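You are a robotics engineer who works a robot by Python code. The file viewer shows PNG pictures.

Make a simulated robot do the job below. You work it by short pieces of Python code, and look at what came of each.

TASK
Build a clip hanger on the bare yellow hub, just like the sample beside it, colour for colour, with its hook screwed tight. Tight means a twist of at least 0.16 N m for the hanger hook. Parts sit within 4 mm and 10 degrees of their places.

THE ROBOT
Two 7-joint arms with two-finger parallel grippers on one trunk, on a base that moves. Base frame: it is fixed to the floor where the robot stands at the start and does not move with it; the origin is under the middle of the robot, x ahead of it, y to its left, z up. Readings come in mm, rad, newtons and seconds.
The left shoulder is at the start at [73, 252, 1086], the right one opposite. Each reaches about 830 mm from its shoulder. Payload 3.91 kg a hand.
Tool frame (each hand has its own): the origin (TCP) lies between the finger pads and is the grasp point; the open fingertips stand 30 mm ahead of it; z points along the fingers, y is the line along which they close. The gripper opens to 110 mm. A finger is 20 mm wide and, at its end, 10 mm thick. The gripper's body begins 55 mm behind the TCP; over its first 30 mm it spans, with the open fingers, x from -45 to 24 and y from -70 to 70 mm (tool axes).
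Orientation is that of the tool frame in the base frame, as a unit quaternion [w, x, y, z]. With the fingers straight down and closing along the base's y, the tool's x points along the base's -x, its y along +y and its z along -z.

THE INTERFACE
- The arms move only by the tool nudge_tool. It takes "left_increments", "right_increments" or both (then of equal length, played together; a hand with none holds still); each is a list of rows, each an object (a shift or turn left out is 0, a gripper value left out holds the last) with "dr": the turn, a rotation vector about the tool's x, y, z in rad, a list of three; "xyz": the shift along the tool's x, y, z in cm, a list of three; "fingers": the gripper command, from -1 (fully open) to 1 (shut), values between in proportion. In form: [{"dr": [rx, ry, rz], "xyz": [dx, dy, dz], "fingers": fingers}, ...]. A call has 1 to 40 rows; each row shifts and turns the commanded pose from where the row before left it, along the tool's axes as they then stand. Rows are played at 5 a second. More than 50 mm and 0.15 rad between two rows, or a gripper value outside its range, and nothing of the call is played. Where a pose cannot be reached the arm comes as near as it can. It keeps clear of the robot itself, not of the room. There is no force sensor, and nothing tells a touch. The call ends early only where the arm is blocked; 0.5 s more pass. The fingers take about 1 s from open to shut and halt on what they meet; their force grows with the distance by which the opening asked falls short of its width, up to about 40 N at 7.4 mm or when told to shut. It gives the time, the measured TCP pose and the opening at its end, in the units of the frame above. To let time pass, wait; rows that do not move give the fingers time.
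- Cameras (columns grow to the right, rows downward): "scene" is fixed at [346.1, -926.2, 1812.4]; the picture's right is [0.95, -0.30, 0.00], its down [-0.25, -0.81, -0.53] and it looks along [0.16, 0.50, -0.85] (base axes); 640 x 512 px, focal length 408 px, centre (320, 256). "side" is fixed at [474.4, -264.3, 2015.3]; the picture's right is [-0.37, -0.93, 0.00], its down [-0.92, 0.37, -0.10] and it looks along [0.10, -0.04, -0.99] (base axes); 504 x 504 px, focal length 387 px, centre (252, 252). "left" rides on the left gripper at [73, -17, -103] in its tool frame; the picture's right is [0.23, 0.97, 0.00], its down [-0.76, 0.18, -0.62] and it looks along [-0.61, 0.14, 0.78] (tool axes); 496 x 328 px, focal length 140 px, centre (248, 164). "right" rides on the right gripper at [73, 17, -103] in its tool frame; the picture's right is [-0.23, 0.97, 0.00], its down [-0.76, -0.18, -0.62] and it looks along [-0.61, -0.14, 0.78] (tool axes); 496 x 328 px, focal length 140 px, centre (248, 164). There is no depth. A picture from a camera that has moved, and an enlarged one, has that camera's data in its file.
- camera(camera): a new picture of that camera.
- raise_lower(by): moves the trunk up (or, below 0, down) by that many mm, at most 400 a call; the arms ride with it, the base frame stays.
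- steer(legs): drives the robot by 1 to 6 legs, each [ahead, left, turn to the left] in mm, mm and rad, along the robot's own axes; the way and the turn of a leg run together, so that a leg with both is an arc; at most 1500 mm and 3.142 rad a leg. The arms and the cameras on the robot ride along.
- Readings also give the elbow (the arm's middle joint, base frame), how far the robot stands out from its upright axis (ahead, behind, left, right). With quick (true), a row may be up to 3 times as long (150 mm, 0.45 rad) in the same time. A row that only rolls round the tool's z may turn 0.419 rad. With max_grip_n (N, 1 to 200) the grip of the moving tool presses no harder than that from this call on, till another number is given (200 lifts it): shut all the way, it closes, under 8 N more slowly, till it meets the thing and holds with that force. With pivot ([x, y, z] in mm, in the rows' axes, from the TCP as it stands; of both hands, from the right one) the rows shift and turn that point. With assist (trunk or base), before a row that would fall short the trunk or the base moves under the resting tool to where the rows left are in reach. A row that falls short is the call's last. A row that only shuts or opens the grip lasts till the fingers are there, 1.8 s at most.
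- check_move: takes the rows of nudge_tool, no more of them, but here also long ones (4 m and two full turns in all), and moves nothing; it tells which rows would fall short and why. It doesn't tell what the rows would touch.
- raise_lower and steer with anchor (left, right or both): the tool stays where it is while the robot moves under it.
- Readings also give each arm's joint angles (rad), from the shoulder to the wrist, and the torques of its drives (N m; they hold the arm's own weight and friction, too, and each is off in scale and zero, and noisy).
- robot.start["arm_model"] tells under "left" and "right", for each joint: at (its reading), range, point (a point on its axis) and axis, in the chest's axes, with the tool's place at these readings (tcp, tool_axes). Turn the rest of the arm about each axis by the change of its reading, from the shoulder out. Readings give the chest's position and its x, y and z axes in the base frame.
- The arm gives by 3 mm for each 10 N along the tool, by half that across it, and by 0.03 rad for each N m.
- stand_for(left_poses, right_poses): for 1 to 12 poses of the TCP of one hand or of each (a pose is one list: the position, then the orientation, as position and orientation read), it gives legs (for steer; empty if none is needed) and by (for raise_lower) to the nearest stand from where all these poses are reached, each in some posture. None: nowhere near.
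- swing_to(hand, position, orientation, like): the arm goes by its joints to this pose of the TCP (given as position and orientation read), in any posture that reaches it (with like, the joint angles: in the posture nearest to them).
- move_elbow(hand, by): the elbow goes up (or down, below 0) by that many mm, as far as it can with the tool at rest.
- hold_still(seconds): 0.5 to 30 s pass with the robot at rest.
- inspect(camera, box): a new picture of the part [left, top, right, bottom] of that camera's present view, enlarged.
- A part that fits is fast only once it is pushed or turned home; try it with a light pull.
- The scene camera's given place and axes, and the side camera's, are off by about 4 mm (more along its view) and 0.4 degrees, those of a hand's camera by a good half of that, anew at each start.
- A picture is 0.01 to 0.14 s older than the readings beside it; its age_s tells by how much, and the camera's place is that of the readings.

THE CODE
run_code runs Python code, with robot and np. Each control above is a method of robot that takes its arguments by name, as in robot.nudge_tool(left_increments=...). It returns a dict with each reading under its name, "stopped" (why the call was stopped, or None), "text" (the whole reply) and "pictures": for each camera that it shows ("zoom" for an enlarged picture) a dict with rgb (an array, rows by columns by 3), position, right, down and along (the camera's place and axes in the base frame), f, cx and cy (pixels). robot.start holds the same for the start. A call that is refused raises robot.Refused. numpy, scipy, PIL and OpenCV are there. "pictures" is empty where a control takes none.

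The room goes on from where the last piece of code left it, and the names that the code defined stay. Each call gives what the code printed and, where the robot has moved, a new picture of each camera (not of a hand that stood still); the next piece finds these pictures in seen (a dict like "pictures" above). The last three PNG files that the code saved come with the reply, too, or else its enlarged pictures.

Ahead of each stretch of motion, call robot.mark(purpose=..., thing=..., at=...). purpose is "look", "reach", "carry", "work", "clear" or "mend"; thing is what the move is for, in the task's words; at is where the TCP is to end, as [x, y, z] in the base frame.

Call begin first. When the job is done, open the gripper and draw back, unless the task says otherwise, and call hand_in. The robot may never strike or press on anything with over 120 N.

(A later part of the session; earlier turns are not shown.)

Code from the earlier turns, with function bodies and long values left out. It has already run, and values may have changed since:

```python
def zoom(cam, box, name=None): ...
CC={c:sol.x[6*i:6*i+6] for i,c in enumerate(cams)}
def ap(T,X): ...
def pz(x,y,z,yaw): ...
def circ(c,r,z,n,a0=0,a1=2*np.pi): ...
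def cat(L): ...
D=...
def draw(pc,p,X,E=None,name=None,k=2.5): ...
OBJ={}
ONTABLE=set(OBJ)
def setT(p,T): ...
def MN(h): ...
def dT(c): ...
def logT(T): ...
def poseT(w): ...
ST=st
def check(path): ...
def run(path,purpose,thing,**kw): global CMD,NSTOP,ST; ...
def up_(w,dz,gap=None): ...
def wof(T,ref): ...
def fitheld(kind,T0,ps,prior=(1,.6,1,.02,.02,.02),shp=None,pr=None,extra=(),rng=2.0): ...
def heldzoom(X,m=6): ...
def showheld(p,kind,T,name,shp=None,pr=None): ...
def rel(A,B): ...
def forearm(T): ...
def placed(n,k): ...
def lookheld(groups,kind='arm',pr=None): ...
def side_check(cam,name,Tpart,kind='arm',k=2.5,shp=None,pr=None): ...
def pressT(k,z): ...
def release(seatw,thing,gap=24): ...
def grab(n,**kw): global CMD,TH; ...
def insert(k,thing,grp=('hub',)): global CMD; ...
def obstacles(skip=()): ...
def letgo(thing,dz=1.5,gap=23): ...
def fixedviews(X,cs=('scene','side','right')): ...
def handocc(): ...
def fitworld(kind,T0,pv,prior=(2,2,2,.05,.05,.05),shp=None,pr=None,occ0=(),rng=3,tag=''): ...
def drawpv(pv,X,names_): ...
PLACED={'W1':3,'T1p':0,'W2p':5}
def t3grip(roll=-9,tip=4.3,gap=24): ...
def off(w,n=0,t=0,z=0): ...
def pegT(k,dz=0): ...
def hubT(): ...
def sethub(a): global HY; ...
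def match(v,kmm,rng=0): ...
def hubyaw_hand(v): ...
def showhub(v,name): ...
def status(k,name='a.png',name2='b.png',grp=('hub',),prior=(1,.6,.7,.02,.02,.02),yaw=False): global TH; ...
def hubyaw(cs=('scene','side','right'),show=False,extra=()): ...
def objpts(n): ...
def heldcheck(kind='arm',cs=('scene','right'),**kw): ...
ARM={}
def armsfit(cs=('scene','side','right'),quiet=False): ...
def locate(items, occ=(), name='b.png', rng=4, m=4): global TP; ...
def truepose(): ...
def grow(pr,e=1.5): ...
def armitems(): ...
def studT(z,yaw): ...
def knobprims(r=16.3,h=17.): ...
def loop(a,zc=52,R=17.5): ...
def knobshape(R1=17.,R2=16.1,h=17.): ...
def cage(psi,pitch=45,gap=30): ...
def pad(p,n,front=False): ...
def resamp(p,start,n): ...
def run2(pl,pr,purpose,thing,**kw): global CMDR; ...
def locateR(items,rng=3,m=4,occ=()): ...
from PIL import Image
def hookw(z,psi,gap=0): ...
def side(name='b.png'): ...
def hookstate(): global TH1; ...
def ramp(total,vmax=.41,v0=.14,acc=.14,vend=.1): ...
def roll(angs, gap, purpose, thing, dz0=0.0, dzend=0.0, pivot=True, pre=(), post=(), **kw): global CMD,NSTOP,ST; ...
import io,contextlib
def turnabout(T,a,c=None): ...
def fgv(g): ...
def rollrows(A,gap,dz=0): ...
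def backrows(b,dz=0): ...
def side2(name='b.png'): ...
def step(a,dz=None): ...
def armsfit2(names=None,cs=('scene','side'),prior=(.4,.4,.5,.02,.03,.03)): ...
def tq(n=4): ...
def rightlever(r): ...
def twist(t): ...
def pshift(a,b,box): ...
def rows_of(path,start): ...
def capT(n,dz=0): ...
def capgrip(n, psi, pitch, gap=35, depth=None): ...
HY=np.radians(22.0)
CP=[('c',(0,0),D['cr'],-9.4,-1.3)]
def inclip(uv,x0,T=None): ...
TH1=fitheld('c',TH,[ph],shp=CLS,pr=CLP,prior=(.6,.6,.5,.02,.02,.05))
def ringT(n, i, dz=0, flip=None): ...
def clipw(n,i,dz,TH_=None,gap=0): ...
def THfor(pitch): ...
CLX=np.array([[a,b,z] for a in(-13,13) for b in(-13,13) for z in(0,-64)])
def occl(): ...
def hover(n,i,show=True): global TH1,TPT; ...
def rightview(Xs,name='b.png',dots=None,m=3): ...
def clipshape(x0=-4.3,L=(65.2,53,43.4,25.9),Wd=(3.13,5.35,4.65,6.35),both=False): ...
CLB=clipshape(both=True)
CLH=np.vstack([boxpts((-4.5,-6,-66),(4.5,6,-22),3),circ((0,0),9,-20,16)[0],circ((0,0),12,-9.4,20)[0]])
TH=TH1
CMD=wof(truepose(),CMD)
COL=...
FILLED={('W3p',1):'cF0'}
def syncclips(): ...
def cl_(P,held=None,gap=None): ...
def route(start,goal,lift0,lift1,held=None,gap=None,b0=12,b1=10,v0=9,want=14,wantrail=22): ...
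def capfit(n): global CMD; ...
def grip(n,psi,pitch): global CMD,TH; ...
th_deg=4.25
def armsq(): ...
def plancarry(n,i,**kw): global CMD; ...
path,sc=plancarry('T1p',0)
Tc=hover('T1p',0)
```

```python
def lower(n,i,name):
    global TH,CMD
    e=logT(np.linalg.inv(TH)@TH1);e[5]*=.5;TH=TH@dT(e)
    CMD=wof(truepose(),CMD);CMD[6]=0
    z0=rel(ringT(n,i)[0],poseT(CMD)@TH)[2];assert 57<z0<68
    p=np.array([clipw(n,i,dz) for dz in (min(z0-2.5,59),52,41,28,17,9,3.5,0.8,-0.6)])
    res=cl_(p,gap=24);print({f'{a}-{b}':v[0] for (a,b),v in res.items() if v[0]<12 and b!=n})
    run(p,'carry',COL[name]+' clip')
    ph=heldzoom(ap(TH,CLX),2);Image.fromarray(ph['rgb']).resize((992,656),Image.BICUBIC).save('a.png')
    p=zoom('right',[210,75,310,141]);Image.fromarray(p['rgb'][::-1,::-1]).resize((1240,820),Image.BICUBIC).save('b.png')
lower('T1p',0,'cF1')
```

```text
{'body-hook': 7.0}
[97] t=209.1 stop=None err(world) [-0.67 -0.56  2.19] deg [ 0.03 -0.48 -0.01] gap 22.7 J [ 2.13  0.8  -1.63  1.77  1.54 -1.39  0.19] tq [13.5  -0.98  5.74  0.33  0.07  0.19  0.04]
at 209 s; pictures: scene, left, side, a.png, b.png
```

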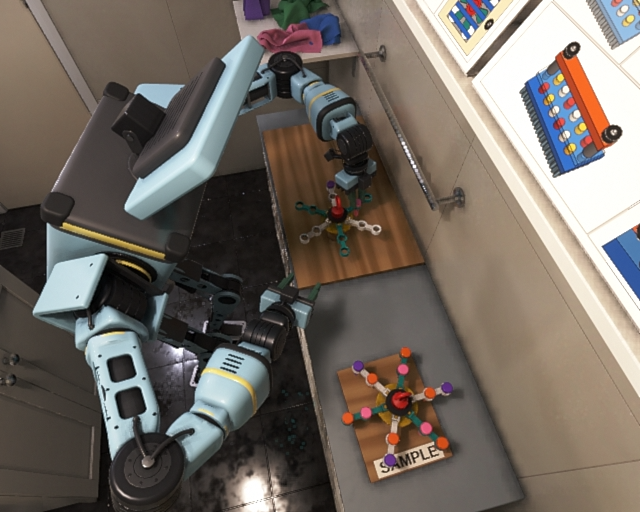

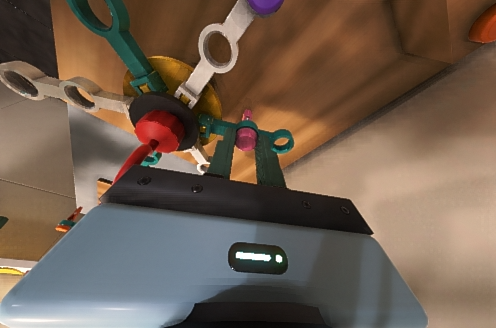

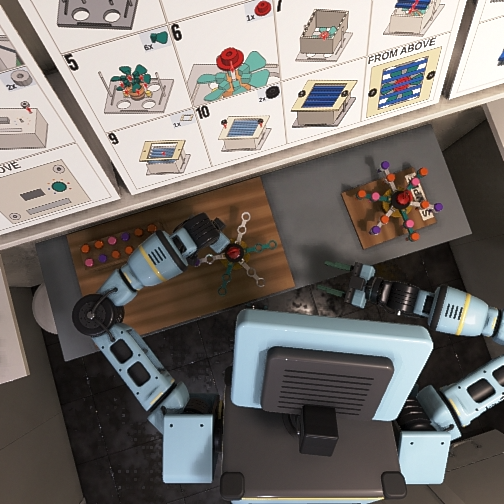

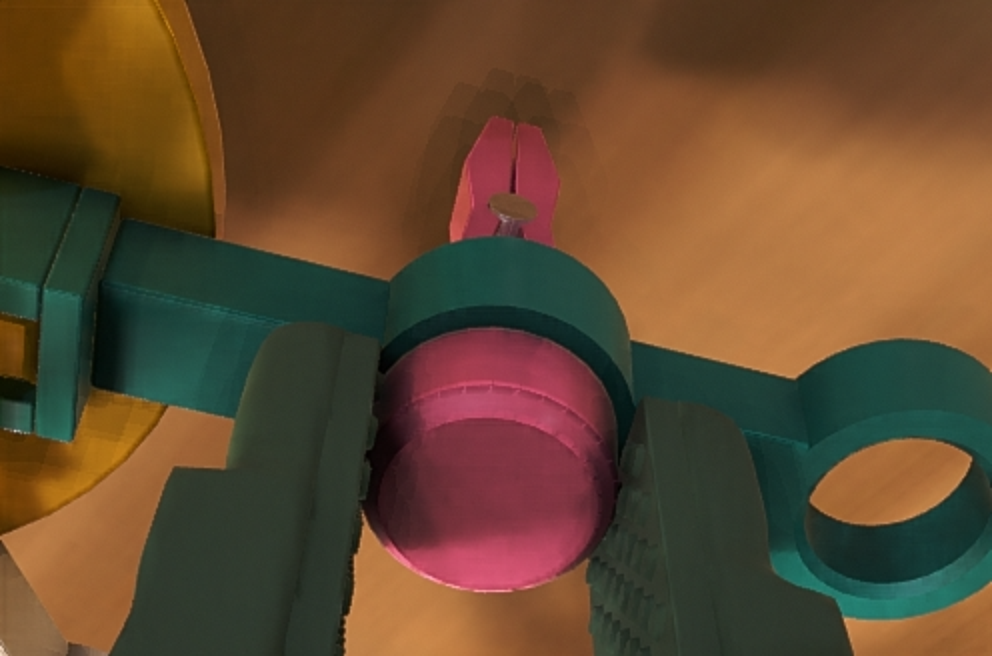

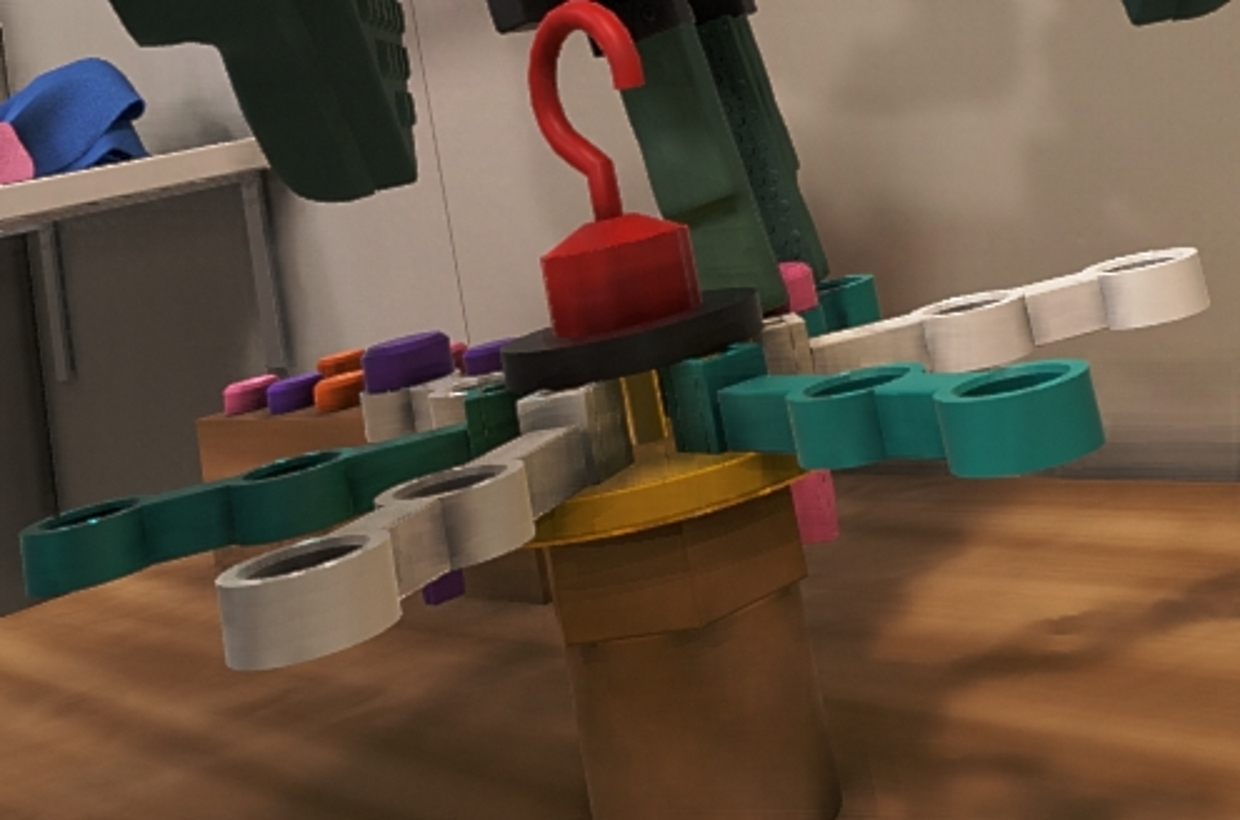

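```python
def release(n,i,name,up=0.):
    rows=([up_(CMD,up)] if up>0.3 else [])+[up_(CMD,up if up>.3 else 0,32)]
    run(np.array(rows),'clear',COL[name]+' clip');FILLED[(n,i)]=name;syncclips()
def goto(name,psi,pitch):
    g=capgrip(name,psi,pitch,32);p,sc=route(CMD,up_(g,14),26,14,b0=10);assert sc>-3
    t=robot.check_move(left_increments=rows_of(p,CMD))['text'];assert t.startswith('every row'),t
    run(p,'reach',COL[name]+' clip')
release('T1p',0,'cF1',2.6)
goto('cF2',-4,8)
grip('cF2',-4,8)
path,sc=plancarry('W3p',0)
```

```text
[98] t=209.8 stop=None err(world) [ 0.03  0.14 -1.01] deg [-0.06 -0.41 -0.02] gap 31.8 J [ 2.12  0.81 -1.62  1.77  1.54 -1.39  0.19] tq [17.24 -1.42  7.66  0.23  0.   -0.02  0.07]
route (0, 0.5, 4) rows 15 score 4.6 {}
[99] t=213.1 stop=None err(world) [ 0.42  0.3  -0.9 ] deg [-0.28 -0.02 -0.16] gap 31.8 J [ 2.13  1.33 -1.66  1.73  1.48 -1.39  0.71] tq [12.14 -1.45  7.89  0.35 -0.04  0.01  0.05]
locate: vs reading [ 0.66 -0.89 -0.5 ] sd [0.12 0.09 0.21] n [55, 36, 55, 19] med 0.54 true-cmd [-0.09 -0.73 -0.88 -0.16  0.04  0.27]
[100] t=214.6 stop=None err(world) [ 0.72 -0.3   2.  ] deg [ 0.25 -0.27  0.34] gap 22.7 J [ 2.11  1.33 -1.67  1.73  1.45 -1.37  0.73] tq [11.56 -0.45  7.92  0.1  -0.01  0.08  0.07]
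hub 21.34 yaws [-0.14  0.23  0.22  0.05 -0.03 -0.33] droop [-0.3  -0.06 -0.32 -0.36 -0.39 -0.21] z [0.3  0.3  0.52 0.37 0.35 0.73]
route (25, 0.7, 20) rows 9 score 0.6 {'held-W3p.1': 14.6}
hover [ 610.85 -184.05  953.34   -8.74    8.      0.      0.  ]
check: every row is in reach
at 215 s; pictures: scene, left, side, a.png
```

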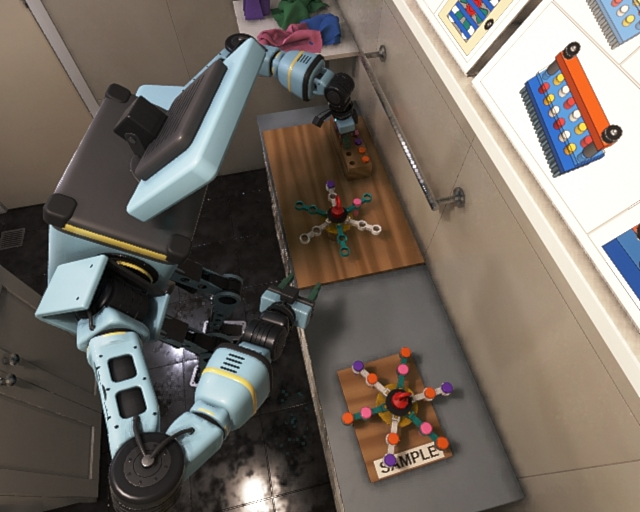

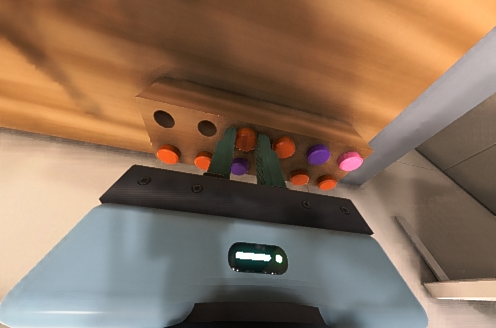

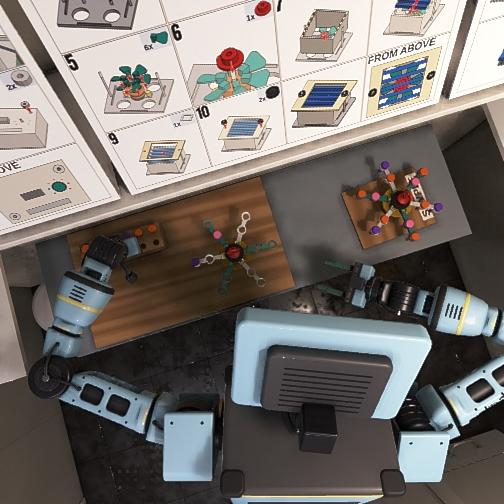

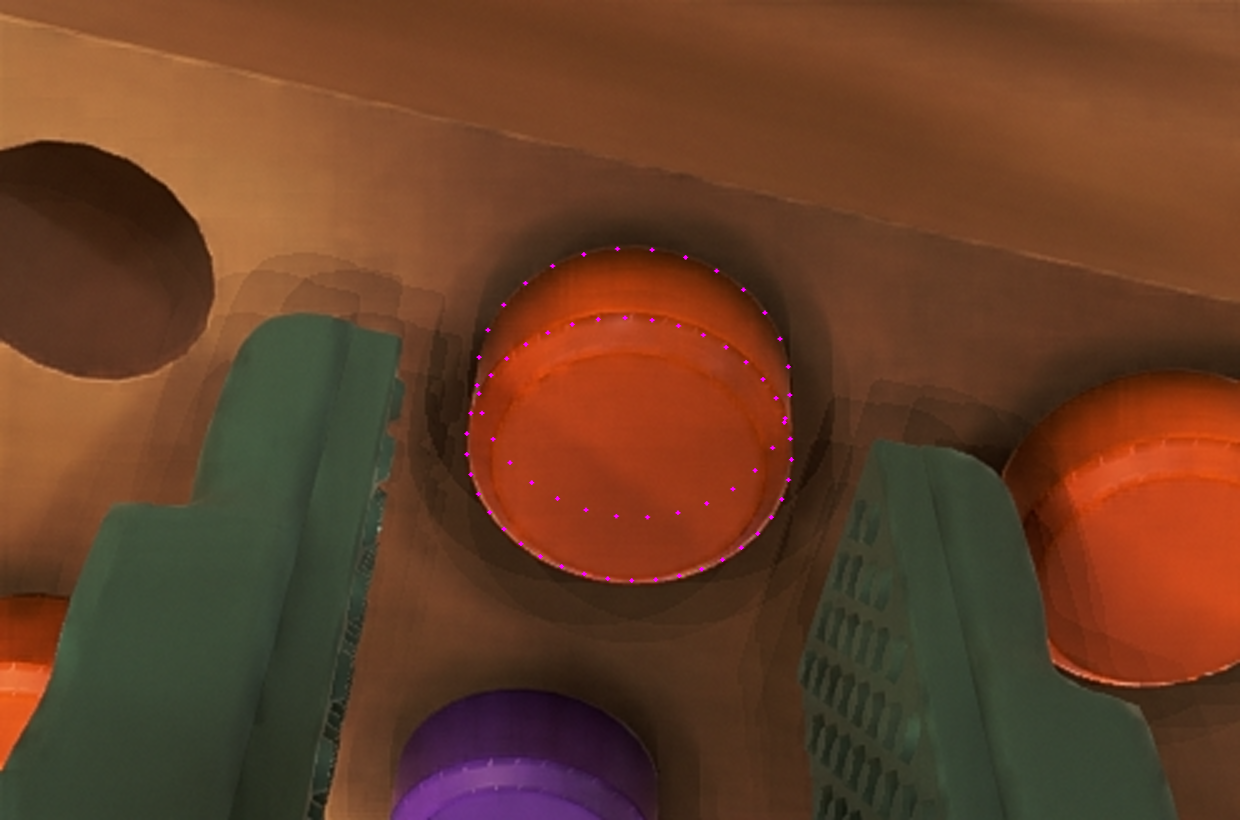

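```python
CS=cat([circ((0,0),D['cr'],-1.3,40),circ((0,0),D['cr'],-9.4,30)]);CS[0][:40,2]=-0.7-0.6*CS[0][:40,0]/12
def capheld():
    ph=heldzoom(ap(TH,CS[0]));T=fitheld('c',TH,[ph],shp=CS,pr=CP,prior=(1,.6,1,.005,.005,.001));showheld(ph,'c',T,'c.png',shp=CS,pr=CP);return rel(TH,T)
e=capheld()
assert np.abs(e[:3]).max()<2.5
r=run(path,'carry','orange clip')
Tc=hover('W3p',0)
```

```text
held shift [-0.79 -0.04  0.01] deg [-0.03 -0.08 -0.  ] sd [0.31 0.1  0.44 0.27 0.26 0.06] n 44 med 0.45
[101] t=217.7 stop=None err(world) [ 1.55 -2.15 -0.54] deg [ 0.37 -0.08  0.03] gap 22.7 J [ 2.26  0.92 -1.59  2.07  1.57 -1.6   1.38] tq [14.36 -1.1   6.92 -0.28 -0.15  0.05  0.04]
held shift [-0.47 -0.07 -0.58] deg [-0.66  0.52 -0.44] sd [0.22 0.09 0.3  0.17 0.13 1.54] n 93 med 0.56
locate: vs reading [ 0.61 -0.3  -0.55] sd [0.1  0.09 0.16] n [72, 53, 26, 103, 87, 105] med 0.65 true-cmd [ 1.09 -2.08 -1.03 -0.02 -0.02 -0.38]
cap vs seat [ 0.93 -1.8  60.88 -0.29  0.54 -0.4 ] tip [ 0.32 -2.12 -3.11]
at 218 s; pictures: scene, left, side, c.png, a.png
```

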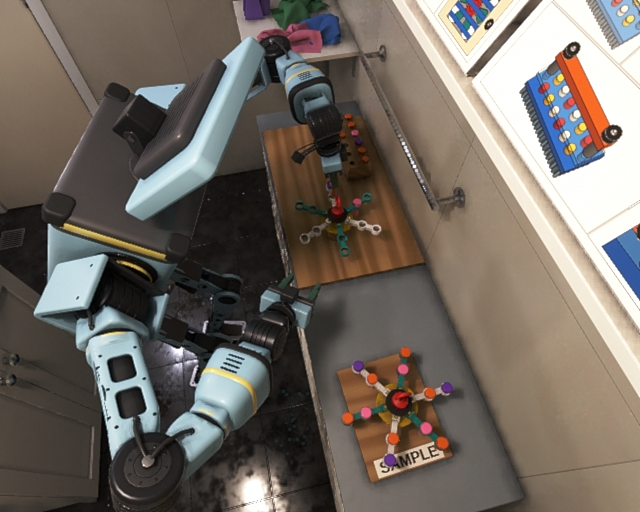

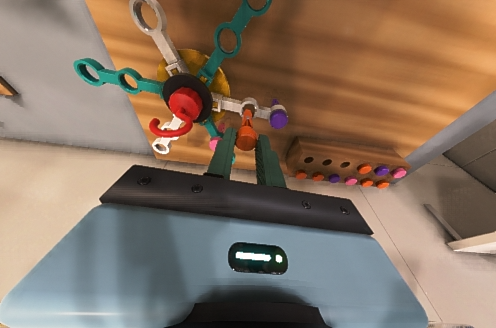

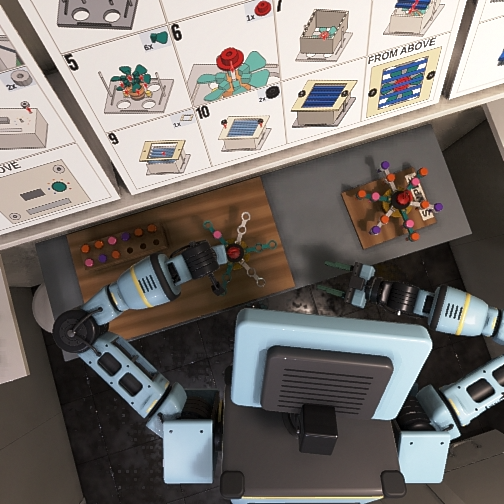

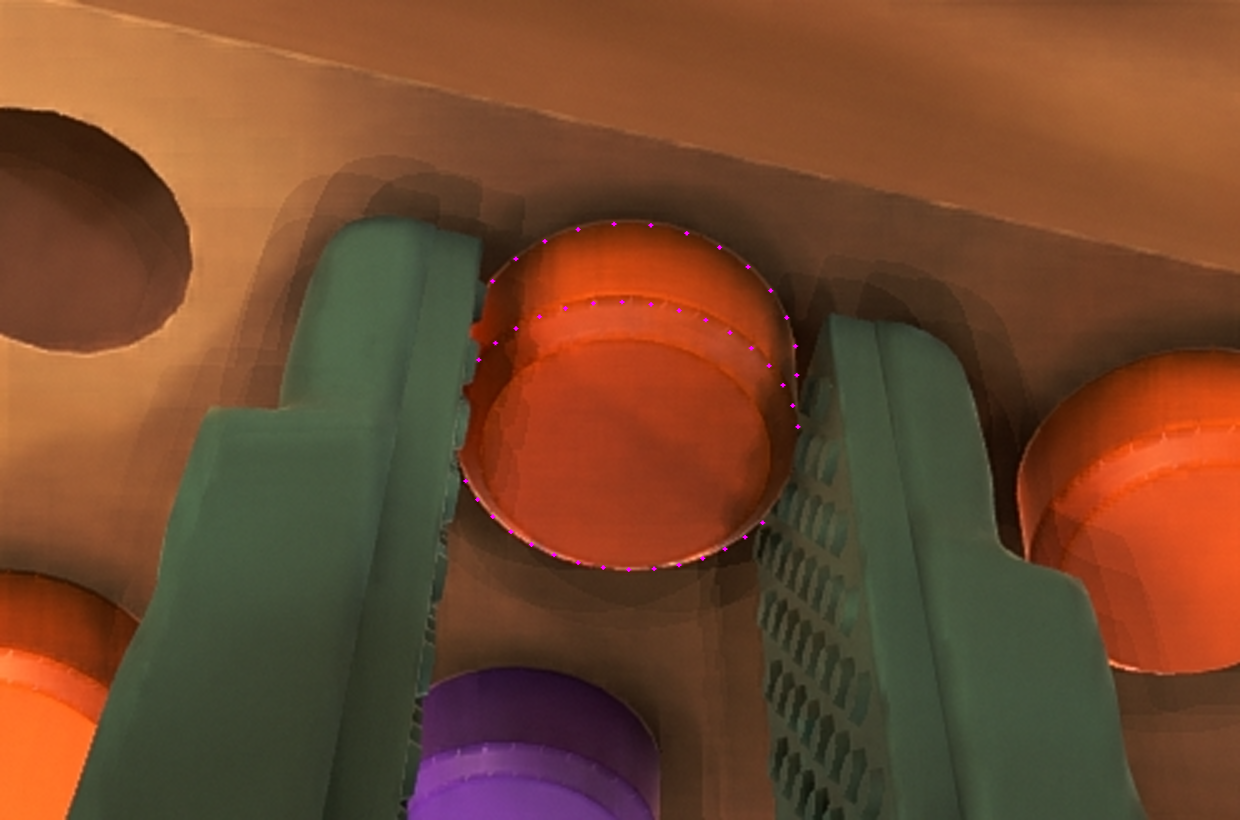

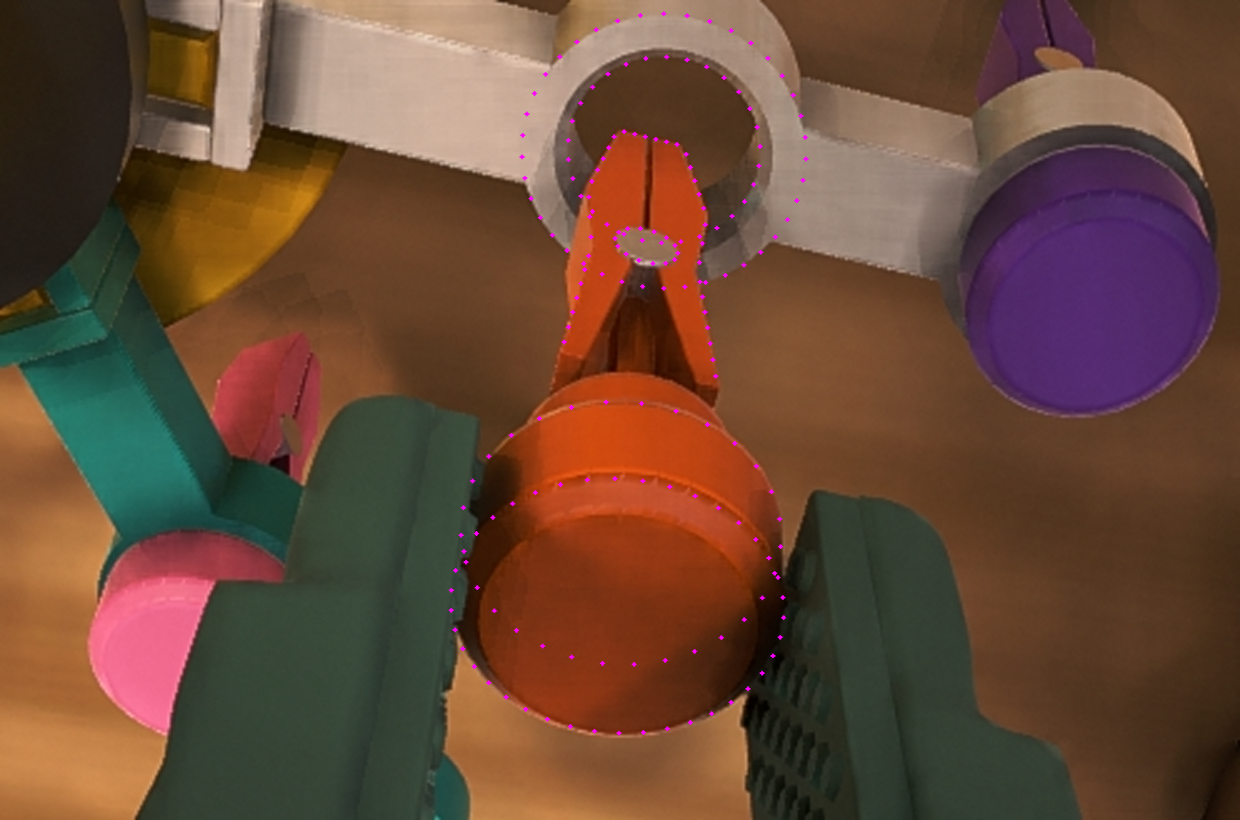

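```python
def lower(n,i,name,end=0.):
    global TH,CMD,TQ0
    e=logT(np.linalg.inv(TH)@TH1);e[5]*=.5;TH=TH@dT(e);TQ0=np.array(ST['left_joint torques'])
    CMD=wof(truepose(),CMD);CMD[6]=0
    z0=rel(ringT(n,i)[0],poseT(CMD)@TH)[2];assert 57<z0<68
    p=np.array([clipw(n,i,dz) for dz in (min(z0-2.5,59),52,41,28,17,9,4,end+1.2,end)])
    res=cl_(p,gap=24);print({f'{a}-{b}':v[0] for (a,b),v in res.items() if v[0]<12 and b!=n})
    run(p,'carry',COL[name]+' clip');print('torque change',(np.array(ST['left_joint torques'])-TQ0)[:3])
    ph=heldzoom(ap(TH,CLX),2)
    p=zoom('right',[210,75,310,141])
    Image.fromarray(np.vstack([ph['rgb'],p['rgb'][::-1,::-1]])).resize((868,1148),Image.BICUBIC).save('a.png')
lower('W3p',0,'cF2')
```

```text
{'body-hook': 7.8, 'fing-W3p.1': 7.9}
[102] t=219.7 stop=None err(world) [1.53 1.31 0.31] deg [-0.39  0.09  0.37] gap 22.7 J [ 2.14  0.93 -1.64  2.1   1.42 -1.51  1.41] tq [14.08 -0.64  6.83  0.06 -0.06  0.    0.04]
torque change [-0.28  0.46 -0.09]
at 220 s; pictures: scene, left, side, a.png
```

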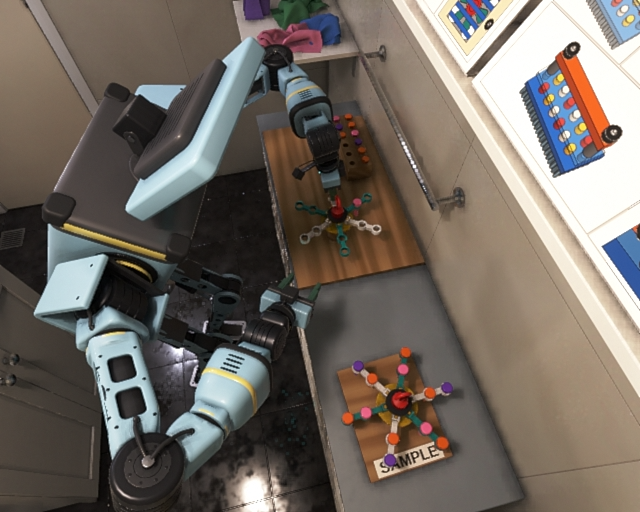

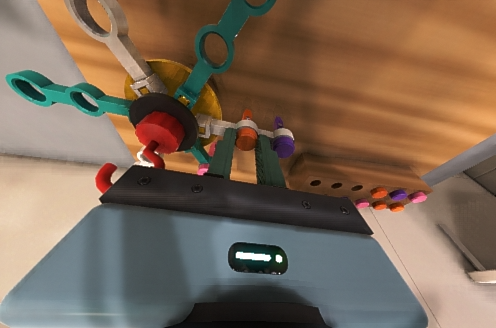

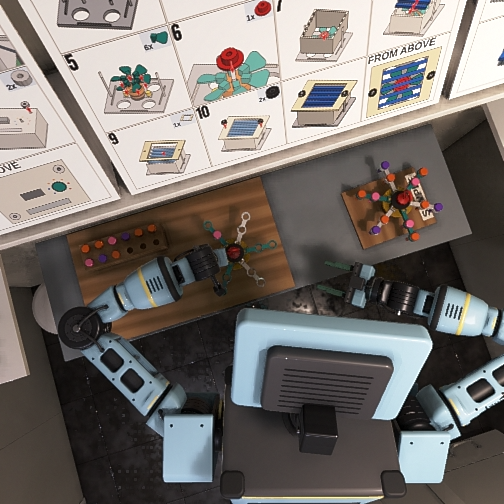

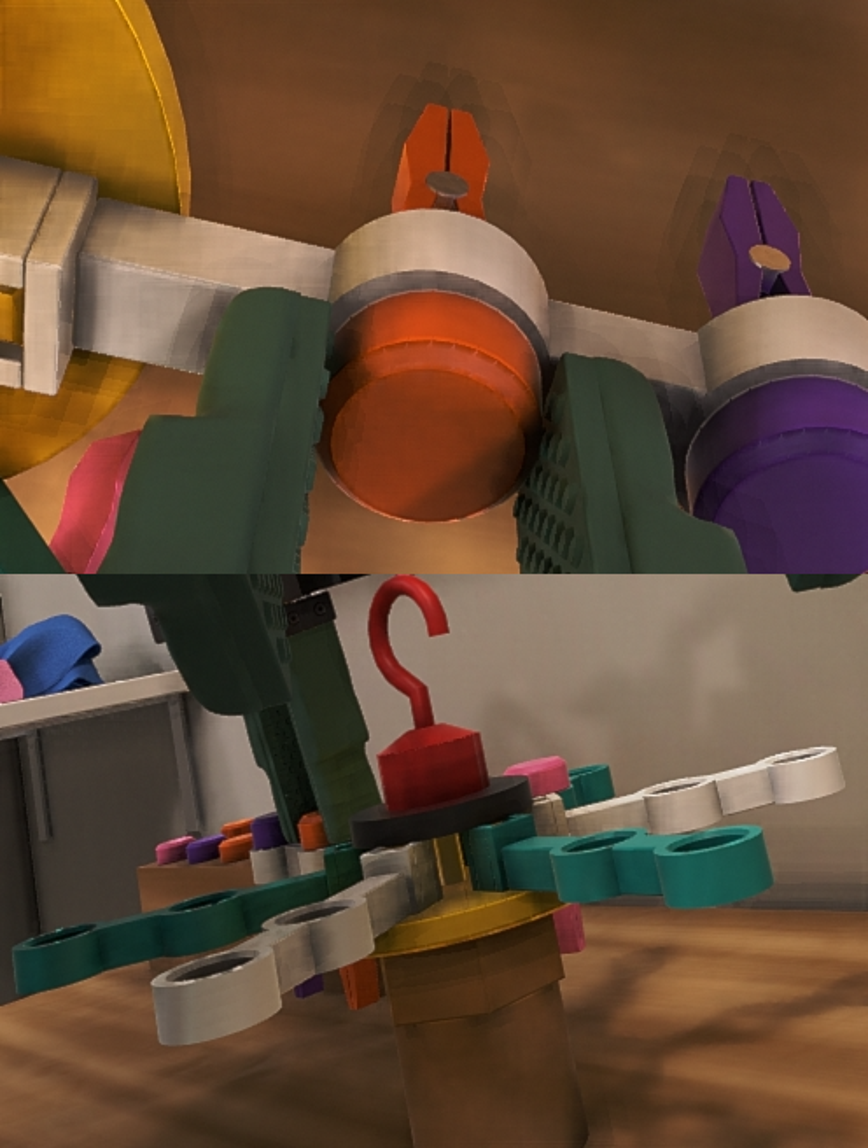

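```python
def fetch(name,n,i,psi=-4,pitch=8,**kw):
    goto(name,psi,pitch);grip(name,psi,pitch)
    e=capheld();assert np.abs(e[:3]).max()<2.5
    p,sc=plancarry(n,i,**kw);assert sc>-2
    assert robot.check_move(left_increments=rows_of(p,CMD))['text'].startswith('every row')
    run(p,'carry',COL[name]+' clip');return hover(n,i)
def capheld():
    ph=heldzoom(ap(TH,CS[0]));T=fitheld('c',TH,[ph],shp=CS,pr=CP,prior=(1,.6,1,.005,.005,.001));return rel(TH,T)
release('W3p',0,'cF2')
Tc=fetch('cF3','W1',0)
```

```text
[103] t=220.3 stop=None err(world) [ 0.63  0.41 -0.99] deg [-0.26  0.09  0.27] gap 31.8 J [ 2.15  0.93 -1.65  2.1   1.43 -1.5   1.41] tq [14.68 -1.5   7.24  0.22  0.   -0.05  0.01]
route (0, 0.5, 20) rows 11 score 3.2 {}
[104] t=222.9 stop=None err(world) [0.82 2.6  0.1 ] deg [-0.29 -0.14 -0.16] gap 31.8 J [ 2.12  1.4  -1.65  1.68  1.49 -1.38  0.59] tq [10.81  0.    7.38  0.31 -0.02  0.09  0.09]
locate: vs reading [-0.01 -1.36 -0.48] sd [0.12 0.09 0.21] n [55, 36, 55, 21] med 0.69 true-cmd [ 0.38  1.01  0.17 -0.07  0.17  0.26]
[105] t=224.6 stop=None err(world) [-0.68  0.1  -0.2 ] deg [0.27 0.07 0.23] gap 22.9 J [ 2.09  1.39 -1.66  1.68  1.47 -1.35  0.61] tq [10.9  -0.06  7.54  0.02 -0.01  0.03  0.06]
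held shift [ 0.09 -0.09  0.85] deg [ 0.02 -0.15  0.  ] sd [0.31 0.1  0.43 0.27 0.26 0.06] n 46 med 0.43
hub 21.44 yaws [-0.14  0.25  0.23  0.04 -0.02 -0.37] droop [-0.3  -0.11 -0.26 -0.43 -0.37 -0.17] z [0.28 0.22 0.53 0.28 0.36 0.68]
route (25, 0.5, 20) rows 16 score 0.7 {'fing-hook': 14.7}
hover [ 531.23 -282.83  952.94  -68.45    8.      0.      0.  ]
check: every row is in reach
[106] t=229.0 stop=None err(world) [ 1.07 -0.77  0.76] deg [0.19 0.26 0.26] gap 22.9 J [ 2.25  0.67 -1.56  2.11  1.64 -1.49  0.63] tq [15.01 -1.18  7.11 -0.54 -0.04  0.15  0.07]
held shift [ 0.1  -0.12  0.25] deg [-0.12 -0.17 -1.76] sd [0.22 0.09 0.31 0.16 0.13 1.56] n 95 med 0.64
locate: vs reading [ 0.91  0.81 -0.09] sd [0.1  0.09 0.13] n [109, 85, 32, 72, 107, 94] med 0.57 true-cmd [ 1.68  0.18  0.31  0.22 -0.24  0.19]
cap vs seat [ 0.45  1.45 63.04 -0.31  0.06 -1.57] tip [ 0.37  1.1  -0.96]
at 229 s; pictures: scene, left, side, a.png
```

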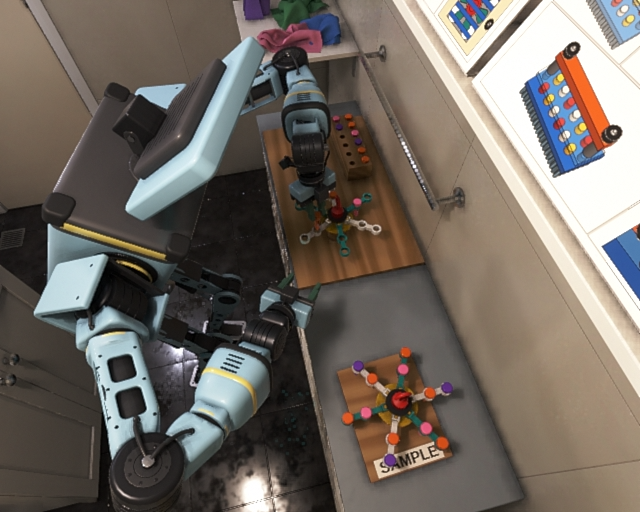

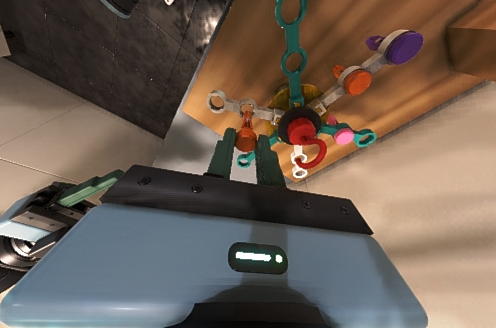

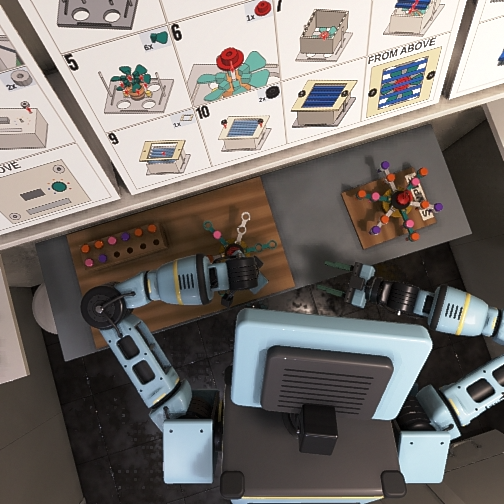

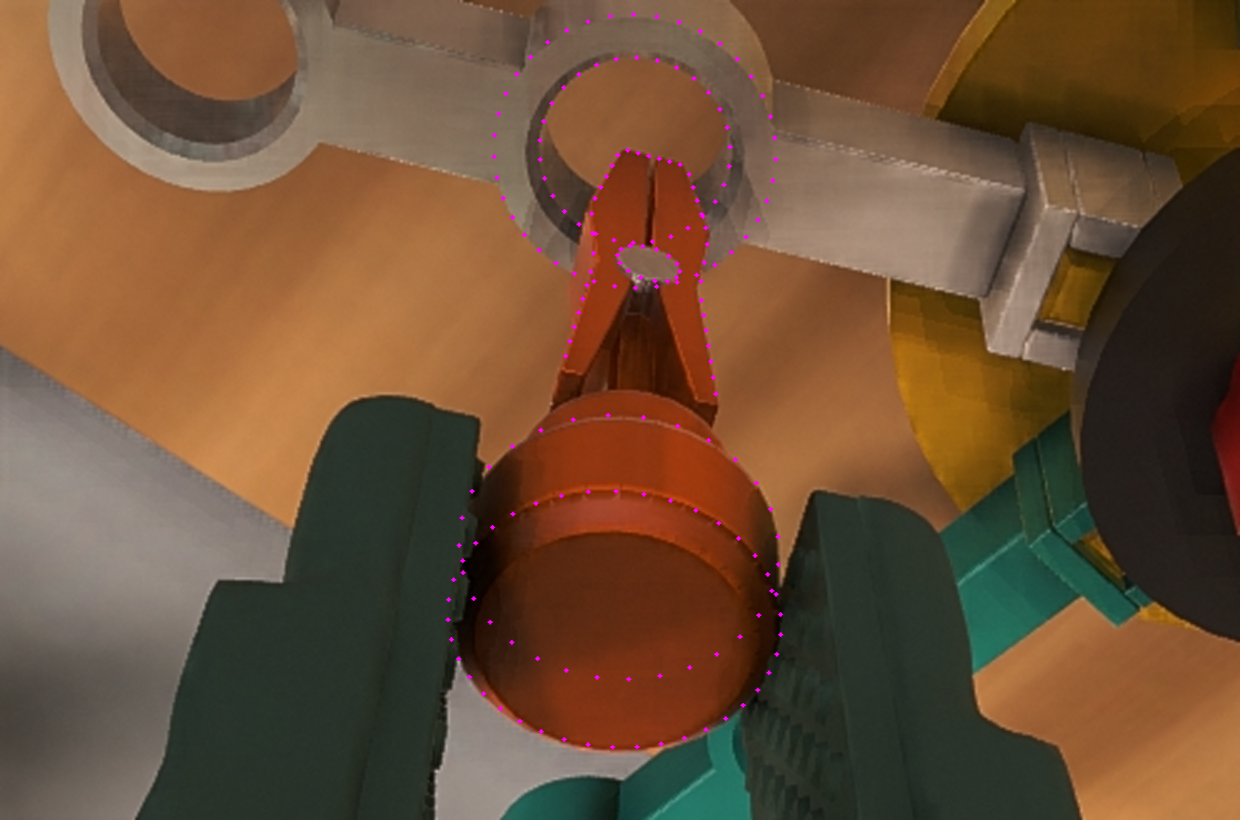

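```python
lower('W1',0,'cF3')
```

```text
{'body-hook': 8.1}
[107] t=231.0 stop=None err(world) [-3.03 -0.6   2.19] deg [-0.32 -0.31 -0.17] gap 22.9 J [ 2.14  0.67 -1.63  2.14  1.48 -1.41  0.67] tq [13.53 -0.93  5.73  0.31 -0.05  0.04  0.1 ]
torque change [-1.48  0.25 -1.38]
at 231 s; pictures: scene, left, side, a.png
```

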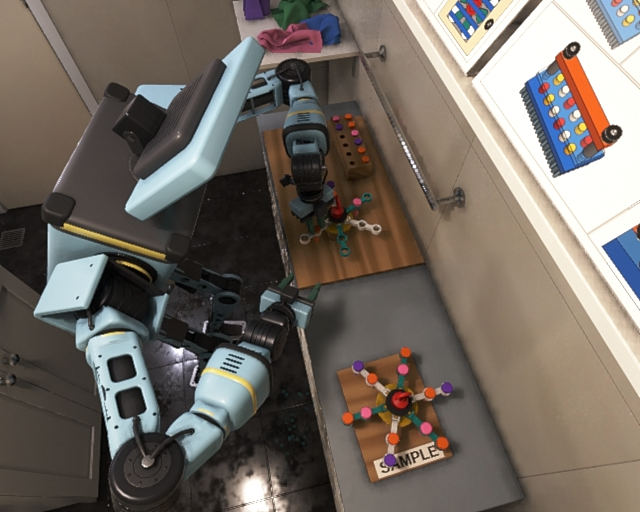

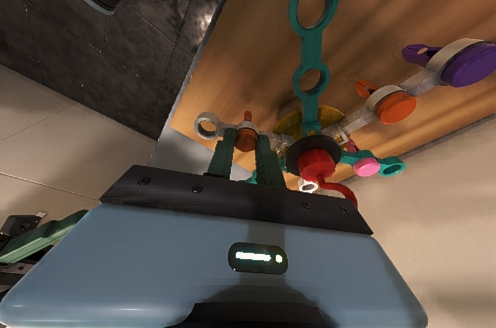

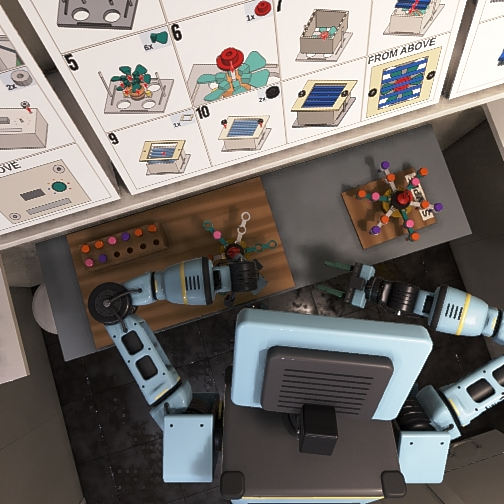

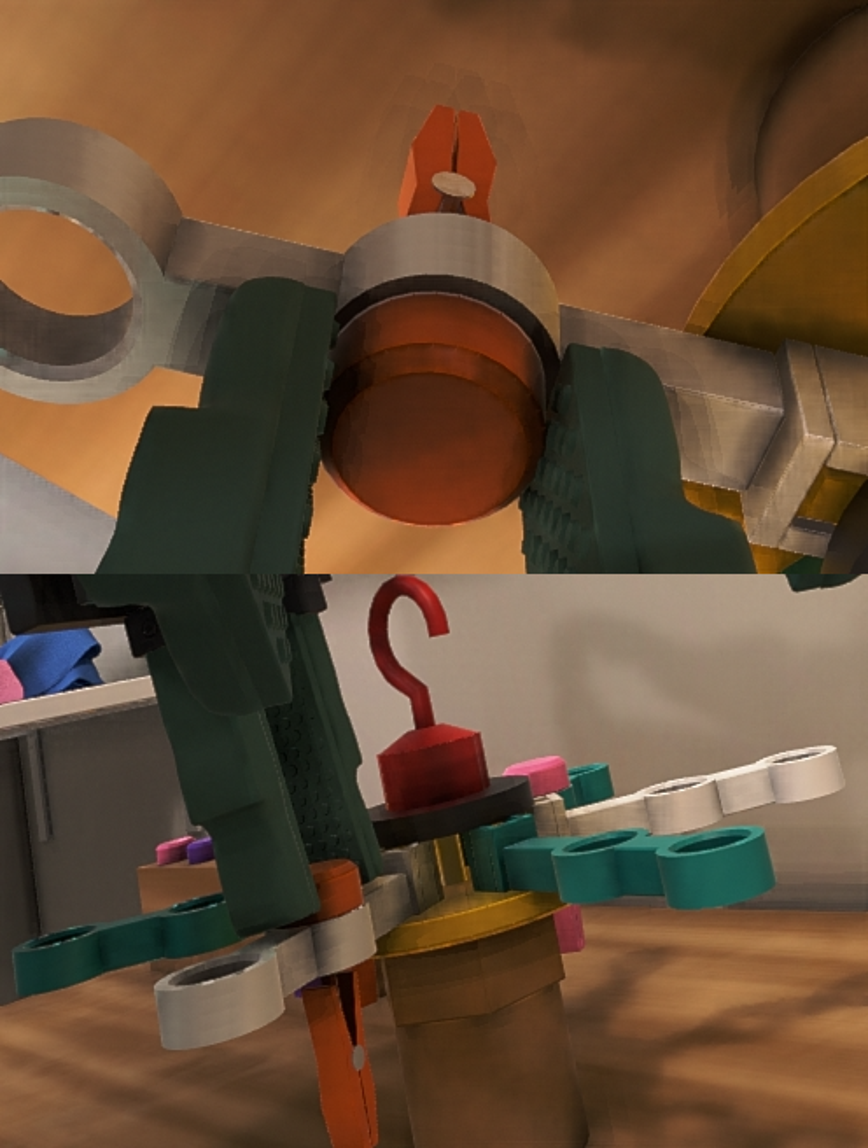

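```python
release('W1',0,'cF3',1.3)
Tc=fetch('cF4','W1',1)
```

```text
[108] t=231.7 stop=None err(world) [-3.03 -0.6   0.79] deg [-0.22 -0.37 -0.16] gap 31.6 J [ 2.14  0.67 -1.63  2.14  1.48 -1.42  0.67] tq [14.94 -0.7   6.84  0.44 -0.01  0.09  0.09]
route (50, 0.3, 4) rows 18 score 1.3 {'fing-hook': 15.3}
[109] t=235.8 stop=None err(world) [-3.42 -1.22  0.9 ] deg [ 0.16 -0.27 -0.01] gap 31.6 J [ 2.05  1.45 -1.58  1.63  1.49 -1.38  0.49] tq [10.34  1.1   7.41  0.69 -0.04  0.16  0.09]
locate: vs reading [-0.04 -0.9   0.27] sd [0.13 0.09 0.21] n [54, 36, 55, 16] med 0.62 true-cmd [-2.64 -2.46  0.39 -0.04  0.23 -0.16]
[110] t=237.5 stop=None err(world) [ 0.58  0.78 -0.9 ] deg [-0.41 -0.02  0.06] gap 22.8 J [ 2.02  1.45 -1.59  1.6   1.5  -1.34  0.47] tq [10.15  1.16  7.24  0.17 -0.01  0.07  0.06]
held shift [-1.3  -0.1   0.63] deg [ 0.   -0.04 -0.  ] sd [0.31 0.1  0.44 0.27 0.26 0.06] n 46 med 0.58
hub 21.7 yaws [-0.13  0.28  0.23  0.06 -0.07 -0.38] droop [-0.38 -0.1  -0.28 -0.41 -0.3  -0.2 ] z [0.28 0.2  0.51 0.27 0.33 0.61]
route (25, 0.7, 4) rows 17 score 1.3 {'held-W1.0': 15.3}
hover [ 492.3  -298.62  953.3   -68.18    8.      0.      0.  ]
check: every row is in reach
[111] t=242.3 stop=None err(world) [ 2.8  -0.08  2.4 ] deg [-0.21  0.12  0.24] gap 22.8 J [ 2.25  0.6  -1.54  2.18  1.64 -1.49  0.77] tq [15.77 -0.45  6.71 -0.7   0.04 -0.06  0.08]
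held shift [-0.71  0.1  -0.26] deg [ 0.11  0.44 -0.63] sd [0.21 0.09 0.3  0.17 0.13 1.53] n 93 med 0.47
locate: vs reading [0.67 0.38 0.05] sd [0.11 0.09 0.15] n [113, 63, 67, 55, 121, 93] med 0.56 true-cmd [3.26 1.04 1.37 0.15 0.09 0.18]
cap vs seat [-0.44  3.46 63.61 -0.06  0.35 -0.51] tip [-0.83  3.39 -0.39]
at 242 s; pictures: scene, left, side, a.png
```

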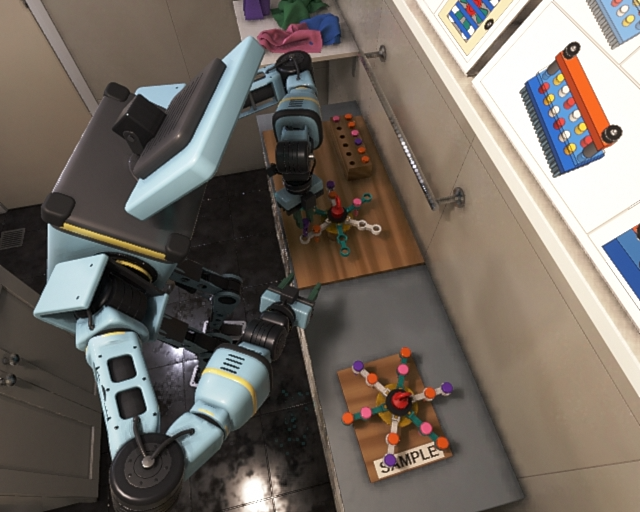

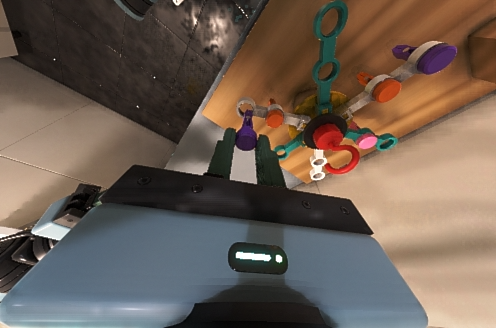

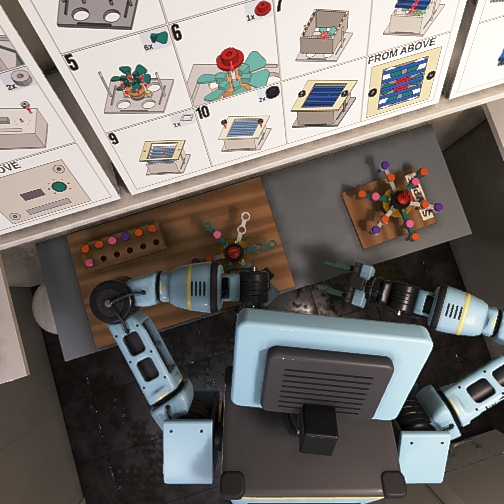

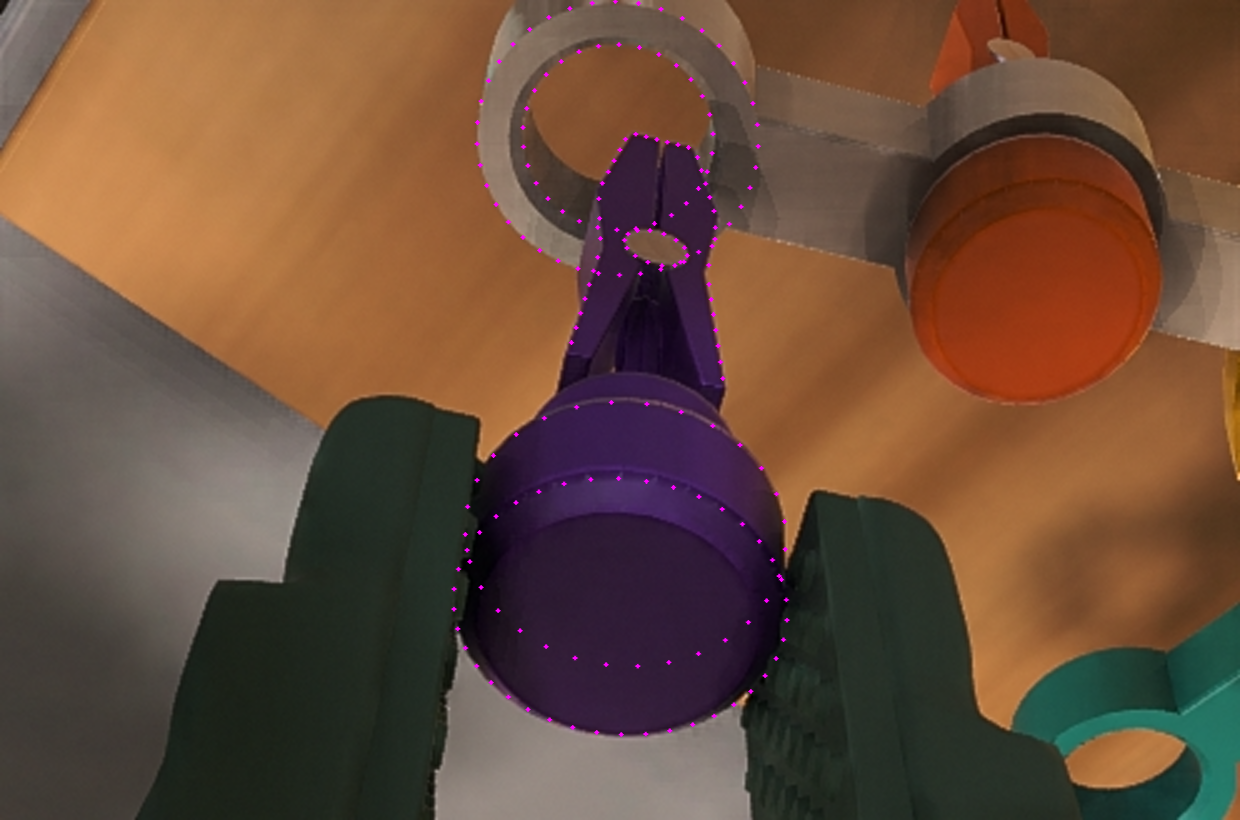

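```python
def lower(n,i,name,end=0.2,gain=.65):
    global TH,CMD,TQ0
    e=logT(np.linalg.inv(TH)@TH1);e[5]*=.5;TH=TH@dT(e);TQ0=np.array(ST['left_joint torques'])
    w=wof(truepose(),CMD);z0=rel(ringT(n,i)[0],poseT(w)@TH)[2];assert 57<z0<68
    w[6]=0;d=w-CMD;CMD=CMD+gain*d;CMD[2]+=.15*d[2]
    p=np.array([clipw(n,i,dz) for dz in (min(z0-2.5,59),52,41,28,17,9,4,end+1.2,end)])
    p[0,:2]-=(1-gain)*d[:2]*.6;p[1,:2]-=(1-gain)*d[:2]*.3
    res=cl_(p,gap=24);print({f'{a}-{b}':v[0] for (a,b),v in res.items() if v[0]<12 and b!=n})
    run(p,'carry',COL[name]+' clip');print('torque change',(np.array(ST['left_joint torques'])-TQ0)[:3])
    ph=heldzoom(ap(TH,CLX),2)
    p=zoom('right',[210,70,320,143])
    Image.fromarray(np.vstack([ph['rgb'],p['rgb'][::-1,::-1][:328,:496]])).resize((868,1148),Image.BICUBIC).save('a.png')
lower('W1',1,'cF4')
```

```text
{'fing-W1.0': 8.1}
[112] t=244.4 stop=None err(world) [ 1.58  1.84 -0.43] deg [-0.36 -0.11 -0.07] gap 22.8 J [ 2.15  0.6  -1.64  2.21  1.46 -1.4   0.81] tq [14.69 -0.74  5.61 -0.05  0.03 -0.27  0.13]
torque change [-1.08 -0.29 -1.1 ]
at 244 s; pictures: scene, left, side, a.png
```

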